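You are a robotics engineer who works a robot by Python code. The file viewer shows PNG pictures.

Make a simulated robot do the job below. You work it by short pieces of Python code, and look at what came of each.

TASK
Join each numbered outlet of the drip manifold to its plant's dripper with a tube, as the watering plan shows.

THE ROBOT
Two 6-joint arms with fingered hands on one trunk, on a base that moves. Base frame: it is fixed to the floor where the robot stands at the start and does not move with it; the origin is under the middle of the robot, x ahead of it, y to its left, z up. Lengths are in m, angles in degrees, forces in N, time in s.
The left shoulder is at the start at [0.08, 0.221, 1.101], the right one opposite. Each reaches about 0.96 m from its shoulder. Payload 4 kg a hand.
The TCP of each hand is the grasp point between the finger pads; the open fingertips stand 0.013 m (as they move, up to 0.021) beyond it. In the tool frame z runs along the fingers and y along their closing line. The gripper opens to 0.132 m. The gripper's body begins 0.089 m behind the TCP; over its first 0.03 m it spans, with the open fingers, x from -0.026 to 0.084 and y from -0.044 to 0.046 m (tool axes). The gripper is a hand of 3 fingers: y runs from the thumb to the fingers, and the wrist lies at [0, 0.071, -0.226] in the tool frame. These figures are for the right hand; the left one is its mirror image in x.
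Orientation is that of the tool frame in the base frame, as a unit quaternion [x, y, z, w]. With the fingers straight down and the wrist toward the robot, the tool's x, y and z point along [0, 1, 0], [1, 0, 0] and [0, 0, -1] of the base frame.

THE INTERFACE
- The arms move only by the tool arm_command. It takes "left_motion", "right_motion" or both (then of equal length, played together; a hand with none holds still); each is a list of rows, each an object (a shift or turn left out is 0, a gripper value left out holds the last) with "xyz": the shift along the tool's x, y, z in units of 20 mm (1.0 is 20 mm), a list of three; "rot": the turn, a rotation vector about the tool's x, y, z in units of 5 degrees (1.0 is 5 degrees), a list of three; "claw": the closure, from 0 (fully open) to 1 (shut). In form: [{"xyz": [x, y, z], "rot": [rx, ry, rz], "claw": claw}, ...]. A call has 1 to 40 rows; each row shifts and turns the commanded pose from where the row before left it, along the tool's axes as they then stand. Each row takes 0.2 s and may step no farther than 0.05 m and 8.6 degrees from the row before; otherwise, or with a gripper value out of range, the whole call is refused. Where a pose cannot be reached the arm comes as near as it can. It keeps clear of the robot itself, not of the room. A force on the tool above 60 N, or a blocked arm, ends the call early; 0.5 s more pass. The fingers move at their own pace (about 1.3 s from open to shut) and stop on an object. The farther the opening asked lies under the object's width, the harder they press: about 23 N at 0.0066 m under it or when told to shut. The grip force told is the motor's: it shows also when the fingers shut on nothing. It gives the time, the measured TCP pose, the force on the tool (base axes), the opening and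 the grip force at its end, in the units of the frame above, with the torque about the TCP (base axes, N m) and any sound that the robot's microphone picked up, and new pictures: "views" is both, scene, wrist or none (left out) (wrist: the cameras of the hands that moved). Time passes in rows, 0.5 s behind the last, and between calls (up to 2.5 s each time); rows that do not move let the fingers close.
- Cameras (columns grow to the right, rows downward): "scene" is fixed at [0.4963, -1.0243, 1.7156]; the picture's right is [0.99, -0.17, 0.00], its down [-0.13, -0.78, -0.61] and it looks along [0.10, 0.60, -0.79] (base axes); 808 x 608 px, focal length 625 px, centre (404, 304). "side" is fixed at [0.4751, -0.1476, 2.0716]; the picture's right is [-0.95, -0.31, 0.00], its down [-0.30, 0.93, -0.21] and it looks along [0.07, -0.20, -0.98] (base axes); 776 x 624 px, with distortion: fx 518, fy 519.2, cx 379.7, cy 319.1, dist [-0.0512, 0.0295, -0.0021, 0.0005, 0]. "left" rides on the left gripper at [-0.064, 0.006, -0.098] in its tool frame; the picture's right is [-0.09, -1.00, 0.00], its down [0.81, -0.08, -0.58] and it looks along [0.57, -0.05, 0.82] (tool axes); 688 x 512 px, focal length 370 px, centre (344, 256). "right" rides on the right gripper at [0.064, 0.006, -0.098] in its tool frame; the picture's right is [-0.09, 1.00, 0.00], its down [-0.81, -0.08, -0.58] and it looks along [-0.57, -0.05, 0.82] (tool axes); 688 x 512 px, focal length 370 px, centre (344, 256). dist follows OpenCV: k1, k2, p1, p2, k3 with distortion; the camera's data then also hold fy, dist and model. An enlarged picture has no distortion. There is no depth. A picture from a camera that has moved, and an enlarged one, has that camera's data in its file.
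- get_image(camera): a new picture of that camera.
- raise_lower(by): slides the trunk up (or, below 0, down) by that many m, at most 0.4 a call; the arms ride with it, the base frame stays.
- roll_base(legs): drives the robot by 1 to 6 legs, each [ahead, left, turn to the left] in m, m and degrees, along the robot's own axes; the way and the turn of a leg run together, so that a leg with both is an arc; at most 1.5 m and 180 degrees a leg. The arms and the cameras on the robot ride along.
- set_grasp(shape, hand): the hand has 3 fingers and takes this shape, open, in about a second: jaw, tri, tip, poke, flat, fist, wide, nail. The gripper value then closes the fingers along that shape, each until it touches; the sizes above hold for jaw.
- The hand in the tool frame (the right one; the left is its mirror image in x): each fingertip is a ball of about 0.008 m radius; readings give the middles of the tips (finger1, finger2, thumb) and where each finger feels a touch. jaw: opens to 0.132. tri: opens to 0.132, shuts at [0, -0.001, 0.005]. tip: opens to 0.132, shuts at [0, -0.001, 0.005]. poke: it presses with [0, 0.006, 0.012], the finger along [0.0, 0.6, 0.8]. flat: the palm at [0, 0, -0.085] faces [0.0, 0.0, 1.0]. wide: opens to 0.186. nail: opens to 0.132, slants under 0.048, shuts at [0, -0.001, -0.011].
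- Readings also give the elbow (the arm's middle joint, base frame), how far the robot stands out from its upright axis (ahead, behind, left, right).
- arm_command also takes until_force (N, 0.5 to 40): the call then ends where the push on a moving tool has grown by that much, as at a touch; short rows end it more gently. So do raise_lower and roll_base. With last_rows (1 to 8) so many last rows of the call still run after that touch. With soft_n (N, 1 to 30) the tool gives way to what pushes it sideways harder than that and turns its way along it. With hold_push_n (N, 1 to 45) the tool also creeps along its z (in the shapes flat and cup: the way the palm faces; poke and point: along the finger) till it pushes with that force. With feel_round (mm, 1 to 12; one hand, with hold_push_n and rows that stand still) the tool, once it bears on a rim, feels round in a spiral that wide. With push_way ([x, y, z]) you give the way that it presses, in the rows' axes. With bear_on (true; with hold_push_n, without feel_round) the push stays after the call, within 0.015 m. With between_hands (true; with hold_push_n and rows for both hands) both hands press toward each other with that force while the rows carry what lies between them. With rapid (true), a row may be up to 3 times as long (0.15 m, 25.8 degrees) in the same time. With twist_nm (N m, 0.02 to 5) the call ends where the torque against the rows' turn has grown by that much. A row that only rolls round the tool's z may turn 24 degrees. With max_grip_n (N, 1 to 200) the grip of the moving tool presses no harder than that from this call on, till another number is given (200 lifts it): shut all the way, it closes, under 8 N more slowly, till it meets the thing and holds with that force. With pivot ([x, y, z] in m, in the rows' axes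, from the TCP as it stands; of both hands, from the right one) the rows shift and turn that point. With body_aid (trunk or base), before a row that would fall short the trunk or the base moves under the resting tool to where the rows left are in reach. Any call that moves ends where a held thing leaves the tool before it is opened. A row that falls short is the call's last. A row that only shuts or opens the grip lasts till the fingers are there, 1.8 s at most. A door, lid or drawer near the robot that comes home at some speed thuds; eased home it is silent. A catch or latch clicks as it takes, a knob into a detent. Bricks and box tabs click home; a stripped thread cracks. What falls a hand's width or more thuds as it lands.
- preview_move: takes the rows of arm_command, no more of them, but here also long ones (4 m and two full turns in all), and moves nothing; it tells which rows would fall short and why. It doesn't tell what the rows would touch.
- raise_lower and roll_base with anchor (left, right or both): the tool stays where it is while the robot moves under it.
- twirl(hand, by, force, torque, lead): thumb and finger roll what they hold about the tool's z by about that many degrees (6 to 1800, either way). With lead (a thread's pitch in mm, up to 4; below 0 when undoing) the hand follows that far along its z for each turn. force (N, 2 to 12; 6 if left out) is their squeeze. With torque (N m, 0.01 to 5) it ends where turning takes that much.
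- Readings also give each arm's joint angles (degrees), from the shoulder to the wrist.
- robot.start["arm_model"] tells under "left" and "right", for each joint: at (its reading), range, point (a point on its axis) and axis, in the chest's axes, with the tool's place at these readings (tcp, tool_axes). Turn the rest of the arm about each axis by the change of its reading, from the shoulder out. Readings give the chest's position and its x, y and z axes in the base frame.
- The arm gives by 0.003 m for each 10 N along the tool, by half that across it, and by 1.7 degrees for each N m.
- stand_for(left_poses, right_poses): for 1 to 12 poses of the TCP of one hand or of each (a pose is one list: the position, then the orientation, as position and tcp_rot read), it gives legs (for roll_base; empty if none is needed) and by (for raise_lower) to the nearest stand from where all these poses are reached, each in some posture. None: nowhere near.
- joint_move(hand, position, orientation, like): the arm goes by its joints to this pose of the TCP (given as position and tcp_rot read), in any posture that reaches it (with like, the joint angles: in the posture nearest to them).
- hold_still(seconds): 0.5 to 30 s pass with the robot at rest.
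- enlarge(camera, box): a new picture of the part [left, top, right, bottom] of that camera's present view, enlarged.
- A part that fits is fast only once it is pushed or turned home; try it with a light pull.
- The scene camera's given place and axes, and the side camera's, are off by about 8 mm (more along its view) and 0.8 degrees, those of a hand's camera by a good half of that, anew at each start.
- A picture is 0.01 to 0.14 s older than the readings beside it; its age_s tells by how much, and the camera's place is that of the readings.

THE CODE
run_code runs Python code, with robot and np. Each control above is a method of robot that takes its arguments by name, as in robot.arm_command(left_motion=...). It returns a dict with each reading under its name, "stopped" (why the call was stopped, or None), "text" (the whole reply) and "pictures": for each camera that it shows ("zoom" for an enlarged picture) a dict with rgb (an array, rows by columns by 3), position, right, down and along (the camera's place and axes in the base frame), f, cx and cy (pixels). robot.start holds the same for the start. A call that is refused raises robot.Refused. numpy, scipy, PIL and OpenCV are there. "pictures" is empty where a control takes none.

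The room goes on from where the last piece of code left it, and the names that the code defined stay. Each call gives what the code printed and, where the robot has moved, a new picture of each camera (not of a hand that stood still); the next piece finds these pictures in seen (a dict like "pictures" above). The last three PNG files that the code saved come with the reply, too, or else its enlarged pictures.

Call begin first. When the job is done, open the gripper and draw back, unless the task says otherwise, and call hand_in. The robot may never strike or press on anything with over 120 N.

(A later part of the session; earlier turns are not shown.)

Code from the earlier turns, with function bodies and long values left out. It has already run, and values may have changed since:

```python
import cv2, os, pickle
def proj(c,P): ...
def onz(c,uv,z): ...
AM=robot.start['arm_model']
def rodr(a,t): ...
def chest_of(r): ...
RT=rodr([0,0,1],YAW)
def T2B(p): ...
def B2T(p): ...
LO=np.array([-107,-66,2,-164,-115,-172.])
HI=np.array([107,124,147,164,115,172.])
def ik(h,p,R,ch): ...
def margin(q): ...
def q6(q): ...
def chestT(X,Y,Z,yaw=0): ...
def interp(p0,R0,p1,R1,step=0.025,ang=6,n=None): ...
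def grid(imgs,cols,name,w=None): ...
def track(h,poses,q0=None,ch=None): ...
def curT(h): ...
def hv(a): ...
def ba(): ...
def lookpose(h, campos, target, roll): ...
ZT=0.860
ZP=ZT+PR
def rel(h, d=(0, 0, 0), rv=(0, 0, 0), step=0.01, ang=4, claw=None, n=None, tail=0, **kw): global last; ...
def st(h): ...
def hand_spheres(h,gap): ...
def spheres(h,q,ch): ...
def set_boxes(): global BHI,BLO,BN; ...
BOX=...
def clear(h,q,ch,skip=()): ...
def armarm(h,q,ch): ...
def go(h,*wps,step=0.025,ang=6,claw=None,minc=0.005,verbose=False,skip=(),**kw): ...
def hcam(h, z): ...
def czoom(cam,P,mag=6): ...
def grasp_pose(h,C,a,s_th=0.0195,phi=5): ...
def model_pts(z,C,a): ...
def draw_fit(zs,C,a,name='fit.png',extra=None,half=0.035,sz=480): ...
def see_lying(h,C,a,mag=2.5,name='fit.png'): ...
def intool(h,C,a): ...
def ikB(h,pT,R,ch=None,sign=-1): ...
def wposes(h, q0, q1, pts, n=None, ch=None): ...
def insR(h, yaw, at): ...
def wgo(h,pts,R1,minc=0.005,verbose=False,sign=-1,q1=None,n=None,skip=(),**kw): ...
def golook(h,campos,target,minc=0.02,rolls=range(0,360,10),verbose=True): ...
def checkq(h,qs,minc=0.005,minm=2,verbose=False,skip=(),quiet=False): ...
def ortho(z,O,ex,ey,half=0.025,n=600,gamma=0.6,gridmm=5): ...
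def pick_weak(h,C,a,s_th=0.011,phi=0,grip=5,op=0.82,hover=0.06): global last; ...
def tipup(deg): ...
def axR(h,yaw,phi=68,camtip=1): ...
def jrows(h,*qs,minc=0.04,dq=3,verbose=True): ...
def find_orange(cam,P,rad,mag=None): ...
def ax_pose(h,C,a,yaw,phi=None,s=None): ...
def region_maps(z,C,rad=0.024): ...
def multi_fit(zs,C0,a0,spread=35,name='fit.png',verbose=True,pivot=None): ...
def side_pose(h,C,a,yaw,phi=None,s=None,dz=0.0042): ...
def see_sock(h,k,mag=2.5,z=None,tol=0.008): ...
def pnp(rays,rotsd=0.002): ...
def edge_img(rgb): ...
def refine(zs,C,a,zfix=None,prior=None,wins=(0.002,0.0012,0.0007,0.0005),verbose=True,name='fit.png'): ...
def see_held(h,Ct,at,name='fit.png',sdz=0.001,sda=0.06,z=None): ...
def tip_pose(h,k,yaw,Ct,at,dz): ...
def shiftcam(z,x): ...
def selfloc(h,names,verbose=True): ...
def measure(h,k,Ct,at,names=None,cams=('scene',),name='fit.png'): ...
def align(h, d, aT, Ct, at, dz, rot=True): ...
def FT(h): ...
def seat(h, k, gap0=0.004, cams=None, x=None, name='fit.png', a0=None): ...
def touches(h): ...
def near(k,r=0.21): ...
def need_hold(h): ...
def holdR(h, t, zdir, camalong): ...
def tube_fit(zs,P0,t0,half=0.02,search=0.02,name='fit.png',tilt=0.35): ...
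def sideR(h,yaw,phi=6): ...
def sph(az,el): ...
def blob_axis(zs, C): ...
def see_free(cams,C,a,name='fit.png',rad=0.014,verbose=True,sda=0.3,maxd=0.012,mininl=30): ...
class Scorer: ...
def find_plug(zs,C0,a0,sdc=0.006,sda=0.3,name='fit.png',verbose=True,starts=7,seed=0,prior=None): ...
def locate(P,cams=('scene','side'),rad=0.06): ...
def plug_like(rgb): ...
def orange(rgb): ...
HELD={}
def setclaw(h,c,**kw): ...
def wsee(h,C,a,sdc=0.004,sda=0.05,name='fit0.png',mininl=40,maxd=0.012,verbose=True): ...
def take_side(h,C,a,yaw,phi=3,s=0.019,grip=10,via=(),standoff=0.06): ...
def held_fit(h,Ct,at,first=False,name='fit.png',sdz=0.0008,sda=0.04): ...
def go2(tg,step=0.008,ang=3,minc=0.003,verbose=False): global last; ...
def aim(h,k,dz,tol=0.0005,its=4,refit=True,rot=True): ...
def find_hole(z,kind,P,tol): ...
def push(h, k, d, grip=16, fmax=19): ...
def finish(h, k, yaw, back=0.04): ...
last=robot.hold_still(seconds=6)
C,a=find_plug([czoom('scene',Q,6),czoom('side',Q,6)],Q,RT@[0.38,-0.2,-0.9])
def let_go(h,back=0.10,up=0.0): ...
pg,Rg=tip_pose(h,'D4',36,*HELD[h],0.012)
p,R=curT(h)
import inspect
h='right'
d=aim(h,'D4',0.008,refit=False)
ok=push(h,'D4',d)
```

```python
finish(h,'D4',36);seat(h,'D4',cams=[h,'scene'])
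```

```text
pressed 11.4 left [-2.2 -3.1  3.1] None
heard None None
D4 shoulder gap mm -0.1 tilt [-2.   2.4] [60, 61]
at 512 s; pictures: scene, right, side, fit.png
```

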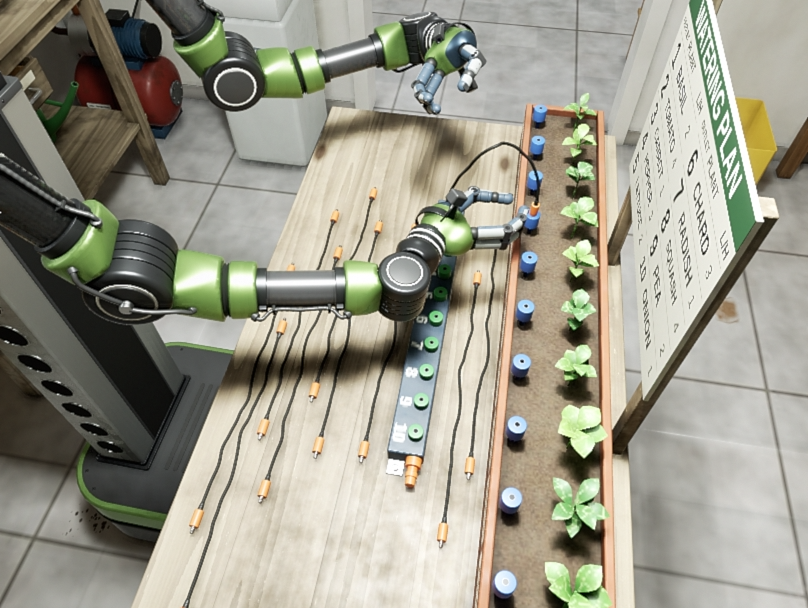

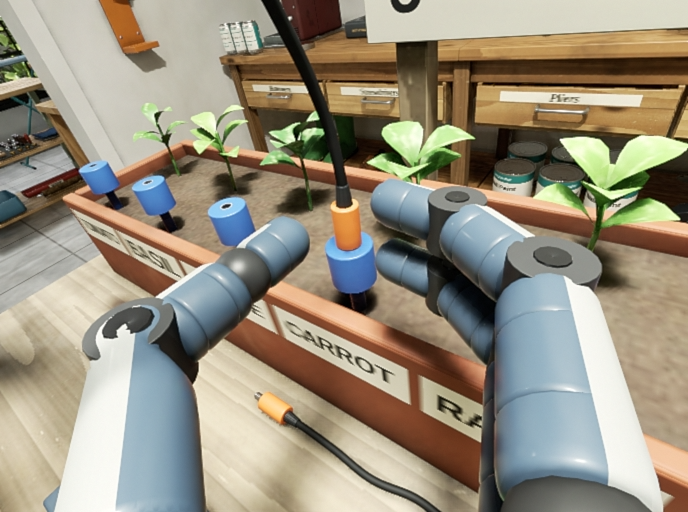

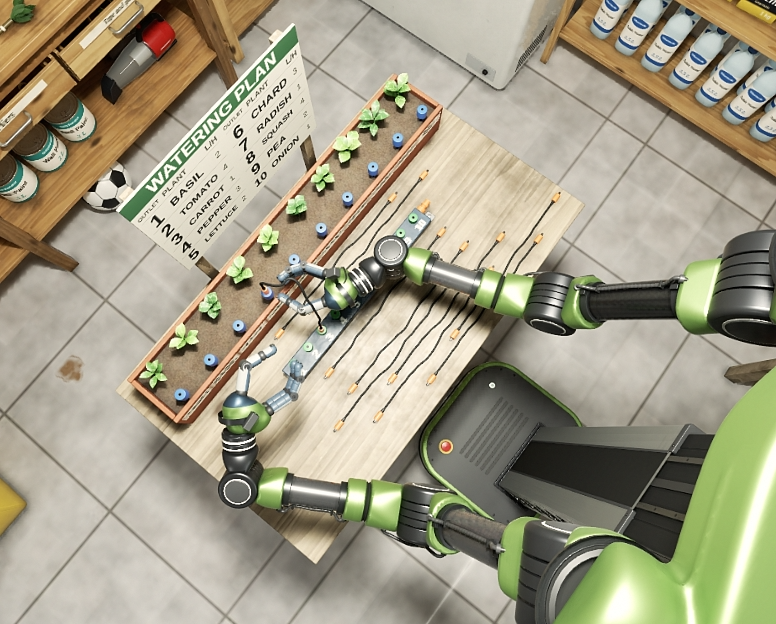

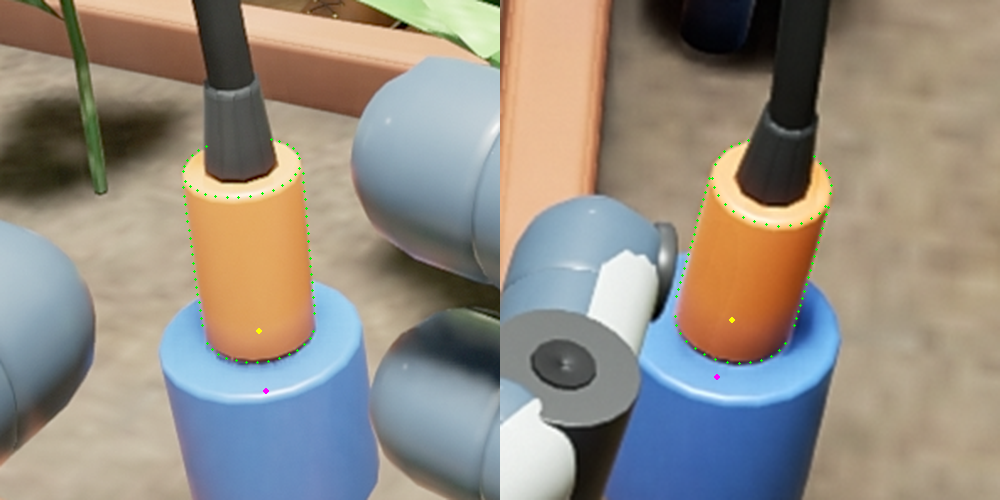

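```python
p,R=curT('right')
go('right',(p-0.10*hv(36)+[0,0,0.01],R),(np.array([-0.06,-0.12,1.12]),R),step=0.02,verbose=True)
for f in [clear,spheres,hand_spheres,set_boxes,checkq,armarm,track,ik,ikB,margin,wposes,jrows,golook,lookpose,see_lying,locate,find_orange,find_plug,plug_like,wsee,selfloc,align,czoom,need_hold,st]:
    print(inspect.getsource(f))
print(BOX)
```

```text
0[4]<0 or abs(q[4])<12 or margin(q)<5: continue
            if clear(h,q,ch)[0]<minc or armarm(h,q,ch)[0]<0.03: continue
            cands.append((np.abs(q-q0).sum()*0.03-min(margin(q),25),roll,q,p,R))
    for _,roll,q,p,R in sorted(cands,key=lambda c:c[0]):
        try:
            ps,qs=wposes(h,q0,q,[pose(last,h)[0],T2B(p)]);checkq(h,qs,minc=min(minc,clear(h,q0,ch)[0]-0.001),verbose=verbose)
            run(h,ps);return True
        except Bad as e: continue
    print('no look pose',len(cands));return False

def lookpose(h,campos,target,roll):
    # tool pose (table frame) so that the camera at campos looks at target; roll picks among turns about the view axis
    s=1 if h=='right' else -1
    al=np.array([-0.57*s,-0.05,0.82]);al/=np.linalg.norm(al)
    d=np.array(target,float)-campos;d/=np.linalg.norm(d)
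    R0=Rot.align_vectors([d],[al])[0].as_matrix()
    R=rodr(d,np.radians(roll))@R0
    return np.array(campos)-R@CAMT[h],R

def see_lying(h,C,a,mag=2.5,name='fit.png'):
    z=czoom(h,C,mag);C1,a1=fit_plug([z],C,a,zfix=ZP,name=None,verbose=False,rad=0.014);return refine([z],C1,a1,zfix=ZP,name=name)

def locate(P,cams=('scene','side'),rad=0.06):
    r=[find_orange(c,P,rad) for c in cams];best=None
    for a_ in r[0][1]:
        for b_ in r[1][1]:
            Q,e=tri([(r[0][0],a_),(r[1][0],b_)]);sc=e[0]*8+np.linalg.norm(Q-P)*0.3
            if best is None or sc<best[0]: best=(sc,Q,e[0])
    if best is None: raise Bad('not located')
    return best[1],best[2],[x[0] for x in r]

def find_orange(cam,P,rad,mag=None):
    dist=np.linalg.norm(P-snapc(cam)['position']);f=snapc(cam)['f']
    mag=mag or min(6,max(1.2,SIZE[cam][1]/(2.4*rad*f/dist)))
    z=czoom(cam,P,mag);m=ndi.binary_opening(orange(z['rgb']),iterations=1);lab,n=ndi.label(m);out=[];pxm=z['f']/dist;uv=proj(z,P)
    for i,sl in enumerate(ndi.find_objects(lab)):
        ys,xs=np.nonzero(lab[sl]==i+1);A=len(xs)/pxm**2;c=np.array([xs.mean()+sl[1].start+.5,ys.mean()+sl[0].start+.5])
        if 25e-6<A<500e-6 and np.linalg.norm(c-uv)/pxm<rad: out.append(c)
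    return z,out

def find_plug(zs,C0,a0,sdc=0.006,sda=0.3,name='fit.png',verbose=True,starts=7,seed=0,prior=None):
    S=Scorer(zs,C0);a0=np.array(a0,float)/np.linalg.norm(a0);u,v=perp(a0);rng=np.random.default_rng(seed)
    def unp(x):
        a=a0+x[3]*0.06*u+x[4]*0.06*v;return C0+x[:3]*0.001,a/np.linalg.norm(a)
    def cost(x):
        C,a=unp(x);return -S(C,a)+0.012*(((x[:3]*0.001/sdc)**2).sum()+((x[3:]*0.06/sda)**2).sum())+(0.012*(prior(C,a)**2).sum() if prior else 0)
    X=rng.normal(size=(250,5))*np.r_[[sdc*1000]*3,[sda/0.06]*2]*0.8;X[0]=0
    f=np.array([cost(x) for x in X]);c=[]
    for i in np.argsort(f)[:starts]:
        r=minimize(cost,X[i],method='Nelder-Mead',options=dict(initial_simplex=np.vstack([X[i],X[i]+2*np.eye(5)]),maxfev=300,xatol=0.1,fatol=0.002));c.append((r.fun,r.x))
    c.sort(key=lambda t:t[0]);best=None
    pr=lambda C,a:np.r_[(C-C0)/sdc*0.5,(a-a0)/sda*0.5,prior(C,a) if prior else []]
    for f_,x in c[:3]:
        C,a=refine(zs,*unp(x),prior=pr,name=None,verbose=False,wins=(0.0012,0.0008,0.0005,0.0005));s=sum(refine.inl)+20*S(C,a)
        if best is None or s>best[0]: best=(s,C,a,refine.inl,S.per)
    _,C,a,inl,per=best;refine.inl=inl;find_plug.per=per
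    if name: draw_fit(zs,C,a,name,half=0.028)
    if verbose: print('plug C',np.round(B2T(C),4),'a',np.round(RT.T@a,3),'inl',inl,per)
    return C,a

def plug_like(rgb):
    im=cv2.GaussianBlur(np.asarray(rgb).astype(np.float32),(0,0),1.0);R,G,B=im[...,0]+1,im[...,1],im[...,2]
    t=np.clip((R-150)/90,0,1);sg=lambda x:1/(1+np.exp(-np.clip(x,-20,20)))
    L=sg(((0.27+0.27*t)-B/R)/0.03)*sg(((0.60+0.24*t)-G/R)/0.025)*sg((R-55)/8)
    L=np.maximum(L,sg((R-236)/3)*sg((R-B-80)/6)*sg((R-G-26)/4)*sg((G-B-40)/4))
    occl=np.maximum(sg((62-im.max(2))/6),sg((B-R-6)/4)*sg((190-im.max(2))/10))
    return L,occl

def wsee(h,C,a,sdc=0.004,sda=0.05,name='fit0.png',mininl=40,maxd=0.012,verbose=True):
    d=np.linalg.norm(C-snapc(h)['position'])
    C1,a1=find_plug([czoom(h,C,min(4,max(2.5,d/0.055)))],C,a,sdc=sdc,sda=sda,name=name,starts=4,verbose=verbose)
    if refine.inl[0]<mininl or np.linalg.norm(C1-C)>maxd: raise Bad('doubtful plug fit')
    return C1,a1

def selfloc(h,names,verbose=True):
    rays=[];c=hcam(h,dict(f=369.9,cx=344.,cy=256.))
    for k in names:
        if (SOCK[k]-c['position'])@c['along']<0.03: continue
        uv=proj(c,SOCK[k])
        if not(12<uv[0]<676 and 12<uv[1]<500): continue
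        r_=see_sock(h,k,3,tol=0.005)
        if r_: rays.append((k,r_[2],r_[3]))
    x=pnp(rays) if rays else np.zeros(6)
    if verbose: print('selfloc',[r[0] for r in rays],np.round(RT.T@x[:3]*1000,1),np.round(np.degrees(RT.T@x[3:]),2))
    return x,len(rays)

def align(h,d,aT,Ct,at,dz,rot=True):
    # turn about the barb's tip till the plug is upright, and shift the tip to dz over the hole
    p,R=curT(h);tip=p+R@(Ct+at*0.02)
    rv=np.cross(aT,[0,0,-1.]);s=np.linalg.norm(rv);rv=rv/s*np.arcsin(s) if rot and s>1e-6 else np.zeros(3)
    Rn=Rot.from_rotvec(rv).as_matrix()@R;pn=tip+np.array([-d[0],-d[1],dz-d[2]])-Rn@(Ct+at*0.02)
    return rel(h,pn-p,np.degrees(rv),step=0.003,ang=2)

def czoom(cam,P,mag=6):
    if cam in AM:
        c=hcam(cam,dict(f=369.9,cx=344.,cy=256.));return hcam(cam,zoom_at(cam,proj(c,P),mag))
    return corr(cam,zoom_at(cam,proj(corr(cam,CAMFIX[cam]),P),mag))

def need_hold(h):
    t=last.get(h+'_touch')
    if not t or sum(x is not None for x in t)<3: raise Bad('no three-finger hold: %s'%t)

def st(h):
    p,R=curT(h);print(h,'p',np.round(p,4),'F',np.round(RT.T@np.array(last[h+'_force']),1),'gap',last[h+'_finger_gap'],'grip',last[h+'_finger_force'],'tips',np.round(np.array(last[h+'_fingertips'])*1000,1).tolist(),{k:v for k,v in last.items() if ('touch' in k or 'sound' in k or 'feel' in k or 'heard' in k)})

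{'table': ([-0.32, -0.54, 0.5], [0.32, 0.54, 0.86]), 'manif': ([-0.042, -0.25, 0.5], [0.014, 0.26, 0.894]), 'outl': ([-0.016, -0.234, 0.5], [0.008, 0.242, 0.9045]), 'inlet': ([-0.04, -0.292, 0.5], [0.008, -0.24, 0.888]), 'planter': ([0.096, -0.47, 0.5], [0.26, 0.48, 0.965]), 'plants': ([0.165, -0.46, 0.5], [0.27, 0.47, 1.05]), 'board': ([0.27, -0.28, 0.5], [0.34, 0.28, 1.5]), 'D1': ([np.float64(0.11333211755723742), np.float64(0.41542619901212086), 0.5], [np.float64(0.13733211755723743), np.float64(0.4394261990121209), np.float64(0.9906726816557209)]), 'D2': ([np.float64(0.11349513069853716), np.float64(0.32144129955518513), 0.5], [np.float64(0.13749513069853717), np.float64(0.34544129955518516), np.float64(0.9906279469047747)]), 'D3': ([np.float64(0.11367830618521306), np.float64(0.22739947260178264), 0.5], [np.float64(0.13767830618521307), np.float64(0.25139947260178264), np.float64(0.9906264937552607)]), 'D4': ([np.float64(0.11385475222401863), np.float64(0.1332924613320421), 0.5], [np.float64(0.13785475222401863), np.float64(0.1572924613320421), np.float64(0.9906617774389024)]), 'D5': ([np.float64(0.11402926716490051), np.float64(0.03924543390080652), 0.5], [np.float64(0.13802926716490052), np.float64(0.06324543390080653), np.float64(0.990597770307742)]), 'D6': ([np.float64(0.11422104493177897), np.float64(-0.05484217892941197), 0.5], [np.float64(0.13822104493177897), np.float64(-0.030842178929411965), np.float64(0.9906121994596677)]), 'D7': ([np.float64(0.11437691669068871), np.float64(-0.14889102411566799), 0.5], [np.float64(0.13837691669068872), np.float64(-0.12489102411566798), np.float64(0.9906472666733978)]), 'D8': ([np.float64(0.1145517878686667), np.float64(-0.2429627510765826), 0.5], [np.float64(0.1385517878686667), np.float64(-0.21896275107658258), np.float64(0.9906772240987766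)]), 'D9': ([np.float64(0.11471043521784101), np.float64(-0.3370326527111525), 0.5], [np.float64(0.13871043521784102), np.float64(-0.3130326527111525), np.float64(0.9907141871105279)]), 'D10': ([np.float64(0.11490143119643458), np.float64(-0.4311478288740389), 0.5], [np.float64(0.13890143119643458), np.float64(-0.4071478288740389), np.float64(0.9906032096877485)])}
at 517 s; pictures: scene, right, side
```

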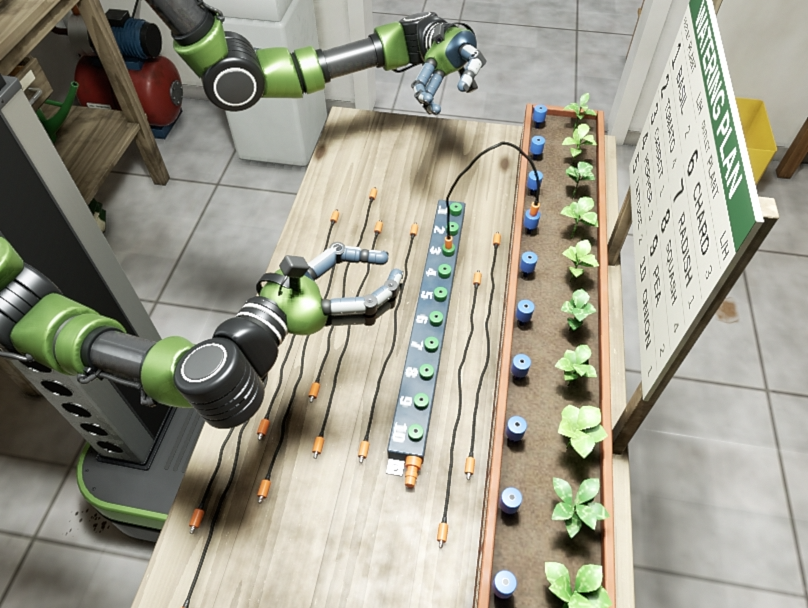

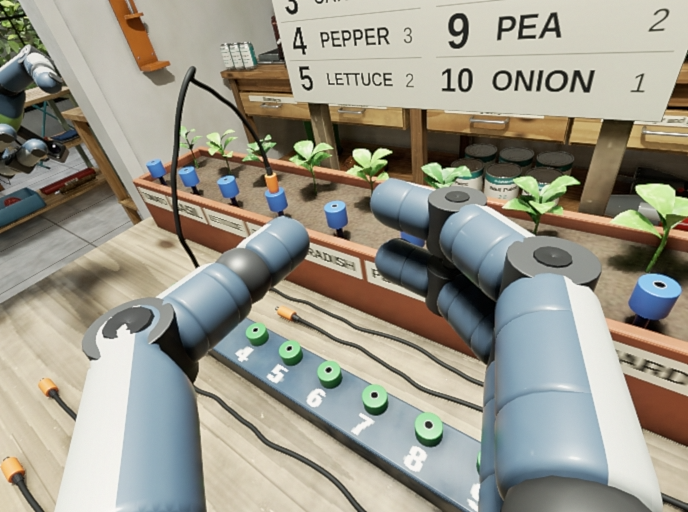

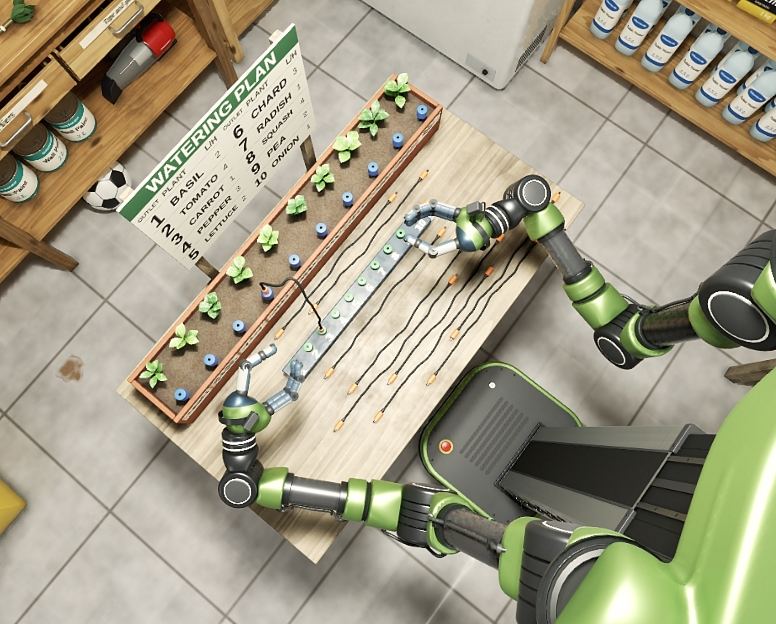

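```python
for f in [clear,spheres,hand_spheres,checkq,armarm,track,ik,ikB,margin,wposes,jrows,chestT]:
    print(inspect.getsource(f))
for h in ('left','right'): print(h,np.round(q6(last,h) if True else 0), [j['range'] for j in robot.start['arm_model'][h]['joints']] if 'joints' in robot.start['arm_model'][h] else robot.start['arm_model'][h].keys())
```

```text
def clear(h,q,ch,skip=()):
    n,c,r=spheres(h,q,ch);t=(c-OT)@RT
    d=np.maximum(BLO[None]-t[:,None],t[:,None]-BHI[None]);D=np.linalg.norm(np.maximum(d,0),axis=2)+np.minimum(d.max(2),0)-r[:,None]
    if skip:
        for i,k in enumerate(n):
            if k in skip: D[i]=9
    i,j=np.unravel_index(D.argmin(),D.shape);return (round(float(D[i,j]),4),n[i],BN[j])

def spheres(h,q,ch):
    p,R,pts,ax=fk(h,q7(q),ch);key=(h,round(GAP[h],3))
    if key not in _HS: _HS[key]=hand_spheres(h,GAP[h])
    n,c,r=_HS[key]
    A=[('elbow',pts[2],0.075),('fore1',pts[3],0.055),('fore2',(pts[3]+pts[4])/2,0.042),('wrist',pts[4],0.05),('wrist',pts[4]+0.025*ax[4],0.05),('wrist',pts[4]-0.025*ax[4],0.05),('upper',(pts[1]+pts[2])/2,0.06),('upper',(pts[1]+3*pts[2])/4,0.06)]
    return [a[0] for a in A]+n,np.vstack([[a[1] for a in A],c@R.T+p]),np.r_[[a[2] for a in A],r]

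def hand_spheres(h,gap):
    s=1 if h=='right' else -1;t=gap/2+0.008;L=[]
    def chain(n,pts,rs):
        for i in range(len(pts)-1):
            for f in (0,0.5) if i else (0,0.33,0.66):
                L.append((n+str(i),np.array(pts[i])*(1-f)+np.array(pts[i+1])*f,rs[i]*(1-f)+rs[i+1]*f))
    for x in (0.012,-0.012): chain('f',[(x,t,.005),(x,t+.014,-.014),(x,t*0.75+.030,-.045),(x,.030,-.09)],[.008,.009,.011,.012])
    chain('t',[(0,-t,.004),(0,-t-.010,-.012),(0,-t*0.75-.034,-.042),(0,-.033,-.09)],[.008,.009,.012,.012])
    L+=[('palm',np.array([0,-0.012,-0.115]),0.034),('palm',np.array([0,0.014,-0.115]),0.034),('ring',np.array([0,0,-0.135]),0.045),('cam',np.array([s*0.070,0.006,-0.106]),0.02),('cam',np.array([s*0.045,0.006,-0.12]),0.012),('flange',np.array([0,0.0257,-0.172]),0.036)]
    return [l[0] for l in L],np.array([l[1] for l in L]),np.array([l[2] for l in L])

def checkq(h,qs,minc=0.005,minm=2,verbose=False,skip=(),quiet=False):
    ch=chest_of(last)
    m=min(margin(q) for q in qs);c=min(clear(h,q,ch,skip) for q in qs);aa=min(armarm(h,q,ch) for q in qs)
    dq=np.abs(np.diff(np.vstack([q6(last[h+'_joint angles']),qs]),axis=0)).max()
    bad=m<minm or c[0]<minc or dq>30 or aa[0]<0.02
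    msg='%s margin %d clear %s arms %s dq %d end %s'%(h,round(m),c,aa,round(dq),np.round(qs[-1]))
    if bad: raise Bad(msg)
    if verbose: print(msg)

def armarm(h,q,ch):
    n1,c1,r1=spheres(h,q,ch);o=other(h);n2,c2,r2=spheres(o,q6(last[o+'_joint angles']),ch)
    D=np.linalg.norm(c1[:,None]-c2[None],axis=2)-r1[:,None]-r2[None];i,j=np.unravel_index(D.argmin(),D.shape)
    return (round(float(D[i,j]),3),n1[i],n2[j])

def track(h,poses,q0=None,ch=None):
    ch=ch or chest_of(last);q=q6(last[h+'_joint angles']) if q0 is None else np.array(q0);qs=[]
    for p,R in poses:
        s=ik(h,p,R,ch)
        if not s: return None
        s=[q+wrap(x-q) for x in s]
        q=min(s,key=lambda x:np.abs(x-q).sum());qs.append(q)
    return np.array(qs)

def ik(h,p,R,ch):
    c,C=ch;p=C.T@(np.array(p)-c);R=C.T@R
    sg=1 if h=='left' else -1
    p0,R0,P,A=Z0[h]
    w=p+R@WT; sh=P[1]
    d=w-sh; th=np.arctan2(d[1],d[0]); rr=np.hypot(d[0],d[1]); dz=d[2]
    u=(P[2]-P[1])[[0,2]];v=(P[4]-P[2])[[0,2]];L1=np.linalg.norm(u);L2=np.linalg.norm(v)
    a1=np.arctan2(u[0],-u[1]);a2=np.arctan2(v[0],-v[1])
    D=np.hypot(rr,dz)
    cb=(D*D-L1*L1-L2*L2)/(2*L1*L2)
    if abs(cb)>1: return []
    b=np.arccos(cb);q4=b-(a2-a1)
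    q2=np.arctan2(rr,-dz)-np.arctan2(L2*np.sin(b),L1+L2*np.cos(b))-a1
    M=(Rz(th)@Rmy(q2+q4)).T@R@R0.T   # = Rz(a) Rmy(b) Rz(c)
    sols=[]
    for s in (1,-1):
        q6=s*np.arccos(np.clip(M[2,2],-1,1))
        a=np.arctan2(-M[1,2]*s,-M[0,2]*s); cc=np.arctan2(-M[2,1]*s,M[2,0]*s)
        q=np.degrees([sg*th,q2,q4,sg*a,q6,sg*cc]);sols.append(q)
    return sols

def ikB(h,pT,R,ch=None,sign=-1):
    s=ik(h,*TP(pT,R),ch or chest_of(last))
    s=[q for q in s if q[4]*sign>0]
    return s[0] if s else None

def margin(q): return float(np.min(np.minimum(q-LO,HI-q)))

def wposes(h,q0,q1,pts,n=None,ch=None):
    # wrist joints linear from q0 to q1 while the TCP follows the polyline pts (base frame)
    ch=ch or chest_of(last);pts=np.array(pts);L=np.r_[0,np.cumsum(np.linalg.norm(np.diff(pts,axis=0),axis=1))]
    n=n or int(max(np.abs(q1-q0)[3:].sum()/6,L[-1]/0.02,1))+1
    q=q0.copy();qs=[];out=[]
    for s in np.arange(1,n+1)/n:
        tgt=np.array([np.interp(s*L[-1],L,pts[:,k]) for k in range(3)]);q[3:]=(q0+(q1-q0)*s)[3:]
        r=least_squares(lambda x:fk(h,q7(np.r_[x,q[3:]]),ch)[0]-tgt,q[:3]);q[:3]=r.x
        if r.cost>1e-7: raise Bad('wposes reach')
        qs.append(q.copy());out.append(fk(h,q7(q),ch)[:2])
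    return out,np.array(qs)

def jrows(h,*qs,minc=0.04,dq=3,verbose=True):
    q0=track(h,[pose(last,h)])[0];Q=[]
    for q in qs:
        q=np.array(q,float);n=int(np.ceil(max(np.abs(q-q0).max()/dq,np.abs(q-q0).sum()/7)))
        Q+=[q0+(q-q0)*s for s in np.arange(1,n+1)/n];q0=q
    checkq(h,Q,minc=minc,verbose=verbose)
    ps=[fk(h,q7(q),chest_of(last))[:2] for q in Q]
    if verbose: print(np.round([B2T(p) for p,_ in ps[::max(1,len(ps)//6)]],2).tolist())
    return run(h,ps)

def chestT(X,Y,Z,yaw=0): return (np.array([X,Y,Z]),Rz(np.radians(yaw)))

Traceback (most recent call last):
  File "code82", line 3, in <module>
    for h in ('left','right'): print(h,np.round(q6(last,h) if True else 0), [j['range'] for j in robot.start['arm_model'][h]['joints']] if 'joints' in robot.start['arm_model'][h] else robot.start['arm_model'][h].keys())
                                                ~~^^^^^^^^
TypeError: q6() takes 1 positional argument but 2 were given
at 517 s; pictures: none, as the robot has not moved
```

```python
print(LO,HI)
for h in ('left','right'): print(h,np.round(q6(last[h+'_joint angles'])))
h='right'
def downR(yaw,tx=0,ty=0):
    # fingers down; tool y (thumb->fingers) points along table yaw; then lean about X and Y (deg)
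    y=hv(yaw);z=np.array([0,0,-1.]);R=np.array([np.cross(y,z),y,z]).T
    return rodr([0,1,0],np.radians(ty))@rodr([1,0,0],np.radians(tx))@R
ch=chest_of(last)
for yaw in (180,-90,90,0,-135):
    for ty in (0,-20):
        R=downR(yaw,0,ty)
        for sg in (-1,1):
            q=ikB(h,[0.06,-0.3,0.875],R,sign=sg)
            print(yaw,ty,'x',np.round(R[:,0],1),'z',np.round(R[:,2],2),None if q is None else (np.round(q),round(margin(q)),clear(h,q,ch)))
```

```text
[-107.  -66.    2. -164. -115. -172.] [107. 124. 147. 164. 115. 172.]
left [ 30.  16.  80. 112. -79. 152.]
right [ 14.  -5. 111.  90. -91.  21.]
180 0 x [-0. -1.  0.] z [ 0.  0. -1.] (array([  8.,  24.,  68.,   7., -53., 169.]), 3, (-0.0249, 't2', 'planter'))
180 0 x [-0. -1.  0.] z [ 0.  0. -1.] (array([   8.,   24.,   68., -173.,   53.,  -11.]), -9, (-0.025, 't2', 'planter'))
180 -20 x [-0. -1. -0.] z [ 0.34  0.   -0.94] (array([  9.,  12.,  79.,  16., -33., 161.]), 11, (-0.0074, 't2', 'planter'))
180 -20 x [-0. -1. -0.] z [ 0.34  0.   -0.94] (array([   9.,   12.,   79., -164.,   33.,  -19.]), 0, (-0.0074, 't2', 'planter'))
-90 0 x [1. 0. 0.] z [ 0.  0. -1.] (array([ 13.,  44.,  34.,  39., -90.,  72.]), 25, (-0.0126, 'cam', 'D9'))
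-90 0 x [1. 0. 0.] z [ 0.  0. -1.] (array([  13.,   44.,   34., -141.,   90., -108.]), 23, (-0.0125, 'cam', 'D9'))
-90 -20 x [0.9 0.  0.3] z [ 0.34  0.   -0.94] (array([ 15.,  26.,  63.,  44., -85.,  64.]), 30, (-0.0015, 'f0', 'table'))
-90 -20 x [0.9 0.  0.3] z [ 0.34  0.   -0.94] (array([  15.,   26.,   63., -136.,   85., -116.]), 28, (-0.0013, 'f0', 'table'))
90 0 x [-1.  0.  0.] z [ 0.  0. -1.] (array([  0.,  38.,  45., -40., -84., -86.]), 31, (0.0022, 'f0', 'table'))
90 0 x [-1.  0.  0.] z [ 0.  0. -1.] (array([  0.,  38.,  45., 140.,  84.,  94.]), 24, (0.0022, 'f0', 'table'))
90 -20 x [-0.9  0.  -0.3] z [ 0.34  0.   -0.94] (array([  0.,  22.,  69., -41., -75., -78.]), 40, (-0.0014, 'f0', 'table'))
90 -20 x [-0.9  0.  -0.3] z [ 0.34  0.   -0.94] (array([  0.,  22.,  69., 139.,  75., 102.]), 25, (-0.0014, 'f0', 'table'))
0 0 x [0. 1. 0.] z [ 0.  0. -1.] None
0 0 x [0. 1. 0.] z [ 0.  0. -1.] None
0 -20 x [0. 1. 0.] z [ 0.34  0.   -0.94] (array([   7.,   37.,   50.,   -3., -106.,   -8.]), 9, (-0.0031, 't0', 'table'))
0 -20 x [0. 1. 0.] z [ 0.34  0.   -0.94] (array([  7.,  37.,  50., 177., 106., 172.]), -13, (-0.003, 't0', 'table'))
-135 0 x [ 0.7 -0.7  0. ] z [ 0.  0. -1.] (array([ 13.,  30.,  59.,  36., -69., 115.]), 46, (-0.0108, 't2', 'planter'))
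-135 0 x [ 0.7 -0.7  0. ] z [ 0.  0. -1.] (array([  13.,   30.,   59., -144.,   69.,  -65.]), 20, (-0.0109, 't2', 'planter'))
-135 -20 x [ 0.7 -0.7  0.2] z [ 0.34  0.   -0.94] (array([ 15.,  17.,  73.,  48., -57., 100.]), 58, (-0.0045, 'f0', 'table'))
-135 -20 x [ 0.7 -0.7  0.2] z [ 0.34  0.   -0.94] (array([  15.,   17.,   73., -132.,   57.,  -80.]), 32, (-0.0044, 'f0', 'table'))
at 517 s; pictures: none, as the robot has not moved
```

```python
h='right';setclaw(h,0.45)
R=downR(90,0,-10)
wgo(h,[[-0.05,-0.22,1.13],[0.03,-0.29,1.05]],R,verbose=True)
go(h,(np.array([0.045,-0.29,0.96]),R),verbose=True)
st(h)
```

```text
right margin 10 clear (0.0834, 'f0', 'D8') arms (0.298, 't0', 'f0') dq 4 end [  -1.   28.   91.  -42. -105. -103.]
right margin 13 clear (0.0297, 'f0', 'planter') arms (0.356, 'upper', 'upper') dq 4 end [ -1.  27.  78. -40. -94. -93.]
right p [ 0.043  -0.2881  0.9595] F [ 0.1 -0.5 -0.3] gap 0.073 grip 0.1 tips [[12.4, 43.8, 5.4], [-11.8, 43.7, 5.2], [0.0, -44.8, 4.3]] {}
at 529 s; pictures: scene, right, side
```

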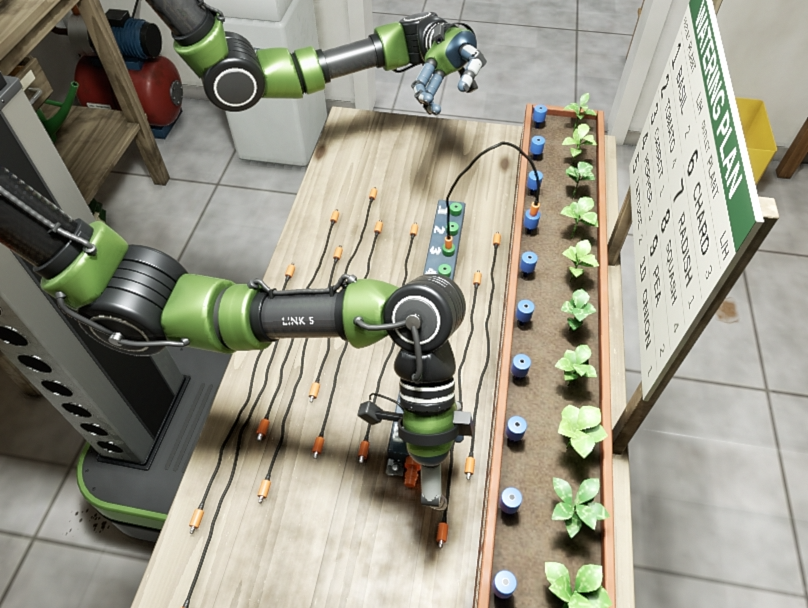

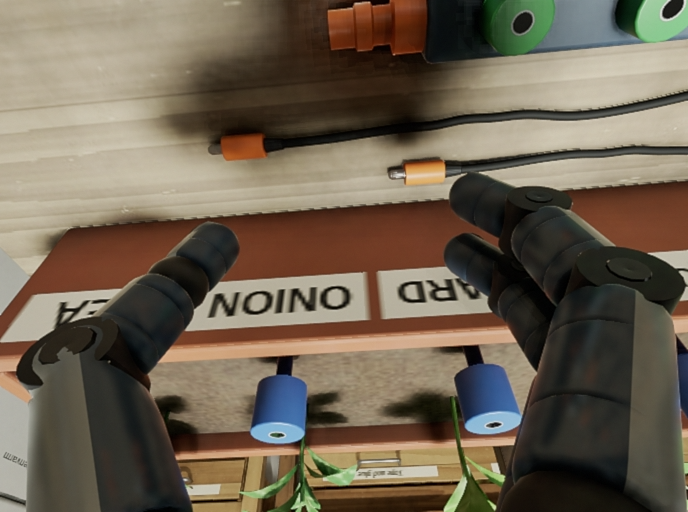

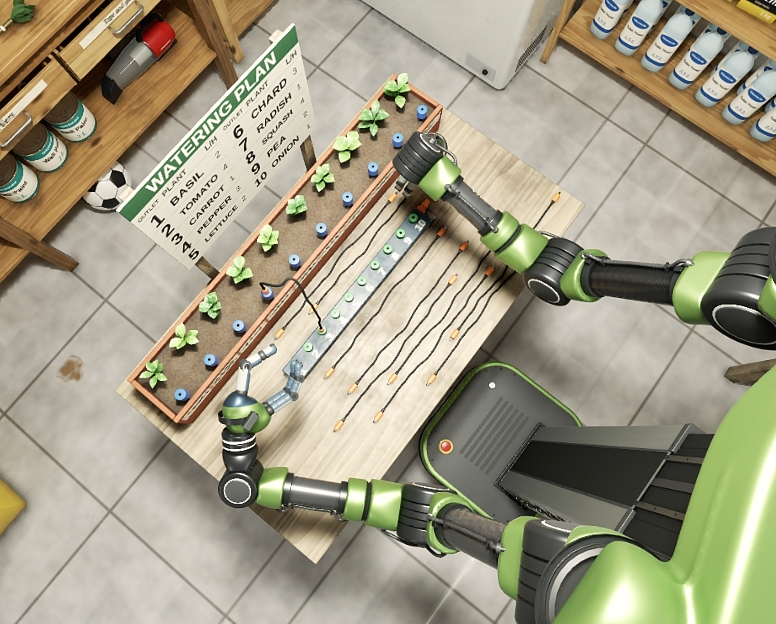

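```python
print(ZP,ZT)
c=hcam('right',seen['right'])
for uv in [(75,227),(240,214),(400,203),(680,183)]: print('wall foot',np.round(B2T(onz(c,uv,ZT)),4))
for uv in [(300,143),(400,128),(480,117),(560,116),(680,98),(470,166),(550,157),(620,151),(680,150)]: print('tube',uv,np.round(B2T(onz(c,uv,ZT+0.003)),4))
for uv in [(330,30),(430,60)]: print('inlet',np.round(B2T(onz(c,uv,ZT+0.015)),4))
CA,aA=see_lying('right',onz(c,(243,147),ZP),RT@[0,-1,0],name='fit.png')
CB,aB=see_lying('right',onz(c,(425,172),ZP),RT@[0,-1,0],name='fit0.png')
print(B2T(CA),RT.T@aA,B2T(CB),RT.T@aB)
```

```text
0.8664999999999999 0.86
wall foot [ 0.101  -0.4695  0.86  ]
wall foot [ 0.1006 -0.3582  0.86  ]
wall foot [ 0.1015 -0.255   0.86  ]
wall foot [ 0.1025 -0.0833  0.86  ]
tube (300, 143) [ 0.0536 -0.3109  0.863 ]
tube (400, 128) [ 0.0499 -0.2565  0.863 ]
tube (480, 117) [ 0.0476 -0.2149  0.863 ]
tube (560, 116) [ 0.0508 -0.173   0.863 ]
tube (680, 98) [ 0.0466 -0.1148  0.863 ]
tube (470, 166) [ 0.0766 -0.2156  0.863 ]
tube (550, 157) [ 0.0749 -0.1709  0.863 ]
tube (620, 151) [ 0.0747 -0.1325  0.863 ]
tube (680, 150) [ 0.0771 -0.0986  0.863 ]
inlet [-0.0016 -0.2882  0.875 ]
inlet [ 0.0137 -0.2456  0.875 ]
refined C [ 0.0514 -0.3403  0.8665] a [ 0. -1. -0.] inl [49]
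refined C [ 0.0762 -0.2427  0.8665] a [-0.002 -1.     0.001] inl [55]
[ 0.0514 -0.3403  0.8665] [ 0.0002 -1.     -0.0001] [ 0.0762 -0.2427  0.8665] [-0.0022 -1.      0.0006]
at 529 s; pictures: fit.png, fit0.png
```

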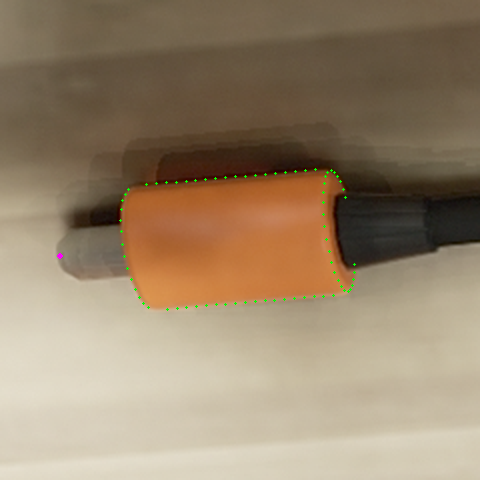

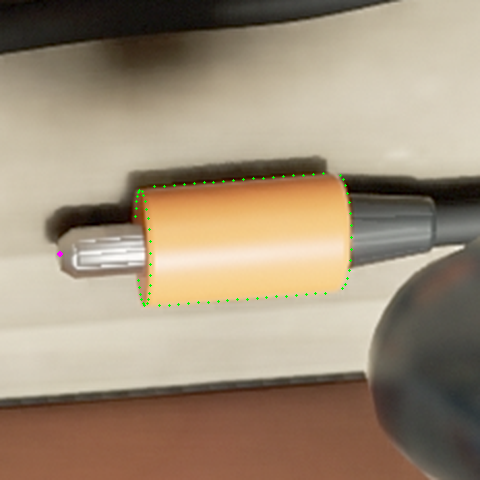

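```python
ch=chest_of(last);print(B2T(ch[0]))
RP={'t1':(-0.07,-0.25),'t2':(-0.137,-0.255),'t3':(-0.166,-0.17),'t4':(-0.195,-0.33),'t5':(-0.222,-0.24),'t6':(-0.268,-0.383),'t7':(-0.25,-0.5),'A':(0.0,-0.40)}
for dz in (0,0.12):
  c2=(ch[0]+[0,0,dz],ch[1])
  for k,(x,y) in RP.items():
    out=[]
    for yaw in (0,-30,180):
        for z in (0.873,1.0):
            q=ikB('right',[x,y,z],downR(yaw),ch=c2)
            out.append(None if q is None else (yaw,int(margin(q)),[int(v) for v in q[3:]]))
    print(dz,k,out)
```

```text
[-0.6103 -0.0003  1.448 ]
0 t1 [(0, -16, [-2, -131, -3]), (0, -36, [-3, -151, -5]), (-30, -13, [19, -128, 30]), (-30, -32, [27, -147, 42]), (180, -3, [3, -60, 175]), (180, -4, [2, -80, 176])]
0 t2 [(0, -22, [-3, -137, -5]), (0, -42, [-6, -157, -9]), (-30, -18, [19, -133, 30]), (-30, -37, [30, -152, 44]), (180, -1, [4, -60, 173]), (180, -3, [3, -82, 175])]
0 t3 [(0, -23, [6, -138, 10]), (0, -43, [11, -158, 16]), (-30, -16, [27, -131, 44]), (-30, -33, [40, -148, 62]), (180, 3, [-7, -60, -168]), (180, 0, [-6, -83, -171])]
0 t4 [(0, -22, [-13, -137, -21]), (0, -42, [-24, -157, -34]), (-30, -23, [10, -138, 15]), (-30, -43, [18, -158, 25]), (180, 16, [15, -62, 155]), (180, 10, [13, -84, 161])]
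0 t5 [(0, -25, [-2, -140, -4]), (0, -46, [-5, -161, -7]), (-30, -21, [20, -136, 32]), (-30, -40, [35, -155, 50]), (180, -3, [3, -58, 175]), (180, -4, [2, -81, 176])]
0 t6 [(0, -20, [-23, -135, -36]), (0, -38, [-38, -153, -55]), (-30, -25, [0, -140, -1]), (-30, -46, [-1, -161, -1]), (180, 28, [26, -67, 137]), (180, 10, [24, -88, 147])]
0 t7 [(0, -12, [-29, -127, -50]), (0, -29, [-42, -144, -67]), (-30, -21, [-10, -136, -17]), (-30, -40, [-18, -155, -26]), (180, 39, [31, -75, 126]), (180, 20, [30, -94, 138])]
0 A [None, (0, -22, [-15, -137, -24]), None, (-30, -23, [10, -138, 15]), (180, 16, [15, -57, 155]), (180, 11, [13, -77, 160])]
0.12 t1 [(0, 11, [-1, -103, -2]), (0, -17, [-2, -132, -4]), (-30, 12, [15, -102, 21]), (-30, -14, [19, -129, 30]), (180, -1, [4, -39, 173]), (180, -3, [2, -61, 175])]
0.12 t2 [(0, 0, [-2, -115, -4]), (0, -23, [-3, -138, -5]), (-30, 2, [14, -112, 22]), (-30, -19, [19, -134, 30]), (180, 0, [5, -40, 171]), (180, -1, [4, -61, 173])]
0.12 t3 [(0, -2, [4, -117, 7]), (0, -24, [6, -139, 10]), (-30, 3, [21, -111, 34]), (-30, -17, [27, -132, 45]), (180, 6, [-9, -41, -165]), (180, 2, [-7, -61, -169])]
0.12 t4 [(0, -2, [-10, -117, -16]), (0, -23, [-14, -138, -22]), (-30, -2, [7, -117, 11]), (-30, -24, [10, -139, 15]), (180, 23, [20, -43, 148]), (180, 15, [15, -63, 156])]
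0.12 t5 [(0, -4, [-1, -119, -3]), (0, -26, [-2, -141, -4]), (-30, -2, [15, -117, 24]), (-30, -22, [21, -137, 32]), (180, -1, [4, -38, 173]), (180, -3, [3, -59, 175])]
0.12 t6 [(0, -1, [-17, -116, -27]), (0, -21, [-23, -136, -37]), (-30, -5, [0, -120, 0]), (-30, -26, [0, -141, -1]), (180, 45, [31, -50, 126]), (180, 27, [25, -68, 138])]
0.12 t7 [(0, 6, [-24, -108, -38]), (0, -13, [-30, -128, -50]), (-30, 0, [-8, -114, -12]), (-30, -22, [-11, -137, -17]), (180, 55, [36, -58, 114]), (180, 38, [31, -76, 127])]
0.12 A [None, (0, 4, [-11, -110, -16]), None, None, (180, 27, [23, -35, 144]), (180, 16, [15, -59, 155])]
at 529 s; pictures: none, as the robot has not moved
```

```python
def forkpose(h,XY,z,yaw=90,tx=7,ty=-6):
    R=downR(yaw,0,ty);R=rodr(R[:,0],np.radians(tx))@R
    tips=np.array(last[h+'_fingertips']);m=(tips[0]+tips[1])/2
    if (R@tips[2])[2]<(R@m)[2]: R=rodr(R[:,0],np.radians(-2*tx))@R
    return np.r_[XY,z]-R@m,R
def show(h,pts,mag=2.5,name='fit.png',cams=None):
    ims=[]
    for c in cams or [h]:
        z=czoom(c,T2B(np.mean(pts,0)),mag if c in AM else 6);im=(255*(np.asarray(z['rgb'])/255.)**0.75).astype(np.uint8).copy()
        for P in pts:
            q=proj(z,T2B(P));cv2.circle(im,(int(q[0]),int(q[1])),3,(0,255,0),-1)
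        ims.append(im)
    grid(ims,len(ims),name,w=600)
h='right';A=B2T(CA)
p,R=forkpose(h,[A[0]+0.001,A[1]+0.027],0.895);print(p,np.round(R,2))
go(h,(p+[0,0,0.03],R),(p,R),step=0.012,verbose=True)
CA,aA=see_lying(h,CA,aA)
pp,RR=curT(h);print([np.round(pp+RR@t,4) for t in np.array(last[h+'_fingertips'])])
```

```text
[ 0.0516 -0.3561  0.9056] [[-0.99  0.01  0.1 ]
 [ 0.    0.99 -0.12]
 [-0.1  -0.12 -0.99]]
right margin 22 clear (0.0228, 'f0', 'planter') arms (0.357, 'upper', 'upper') dq 2 end [  3.  31.  62. -47. -85. -90.]
refined C [ 0.0522 -0.3404  0.8665] a [-0.001 -1.     0.   ] inl [51]
[array([ 0.0423, -0.3139,  0.8936]), array([ 0.0664, -0.3141,  0.8964]), array([ 0.0526, -0.4017,  0.907 ])]
at 531 s; pictures: scene, right, side, fit.png
```

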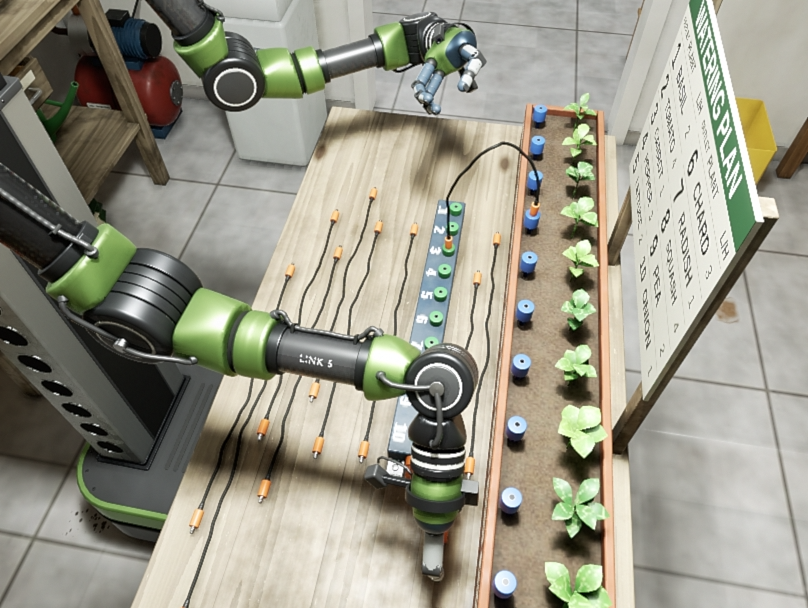

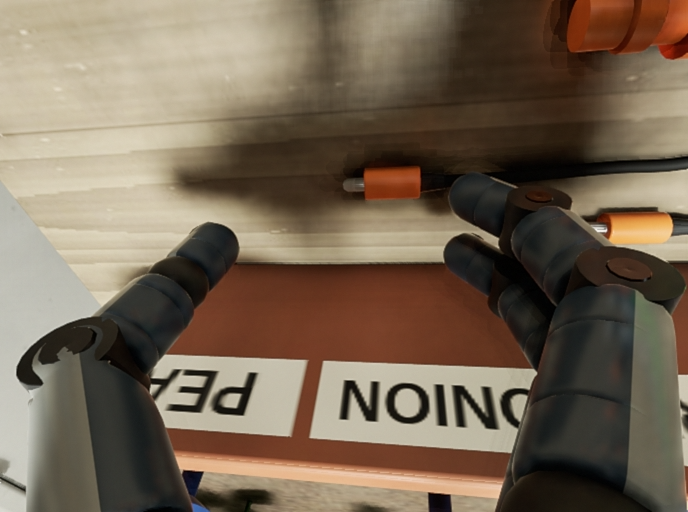

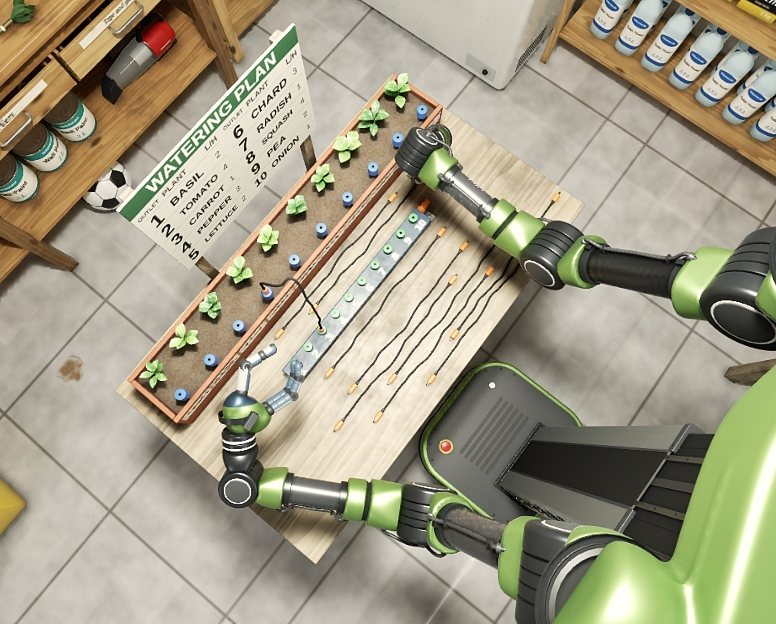

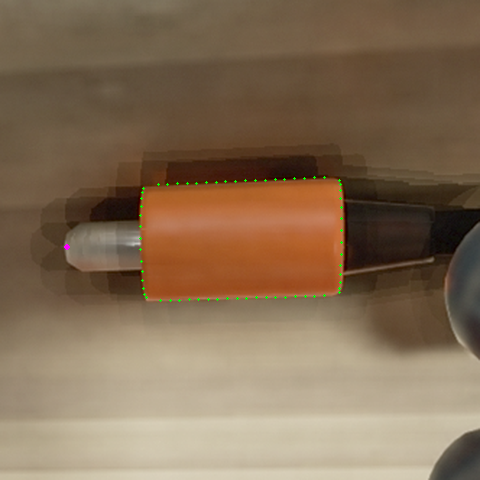

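```python
A=B2T(CA);p,R=forkpose(h,[A[0]+0.0005,A[1]+0.026],0.876,ty=-4)
go(h,(p,R),step=0.005,minc=0.002,verbose=True)
rel(h,[0,0,-0.012],step=0.001,until_force=2);pp,RR=curT(h);print([np.round(pp+RR@t,4) for t in np.array(last[h+'_fingertips'])],FT(h))
rel(h,[0,0,0.0015],tail=1);print(FT(h))
p,R=curT(h)
go(h,(p+[0,-0.025,0],R),(p+[-0.03,-0.065,0],R),step=0.005,minc=-0.003,verbose=True);st(h)
```

```text
right margin 31 clear (0.0076, 'f0', 'table') arms (0.365, 'upper', 'upper') dq 2 end [  3.  33.  55. -47. -83. -88.]
stopped: stopped in row 9 (right hand): the force on the tool changed by as much as was asked; the commanded pose now lies on the row's line, as far along as the tool got
[array([ 0.0416, -0.3132,  0.8695]), array([ 0.0657, -0.3132,  0.8715]), array([ 0.0533, -0.4009,  0.8823])] [ 0.1278 -0.0607 -0.4   ]
[-0.8272  0.2362 -1.    ]
right margin 33 clear (0.0031, 'f0', 'table') arms (0.367, 'upper', 'upper') dq 1 end [ 10.  28.  62. -47. -79. -94.]
right p [ 0.023  -0.4226  0.884 ] F [-0.6  0.2  0.3] gap 0.0731 grip 0.1 tips [[12.4, 43.8, 5.4], [-11.8, 43.7, 5.2], [0.0, -44.8, 4.3]] {}
at 539 s; pictures: scene, right, side
```

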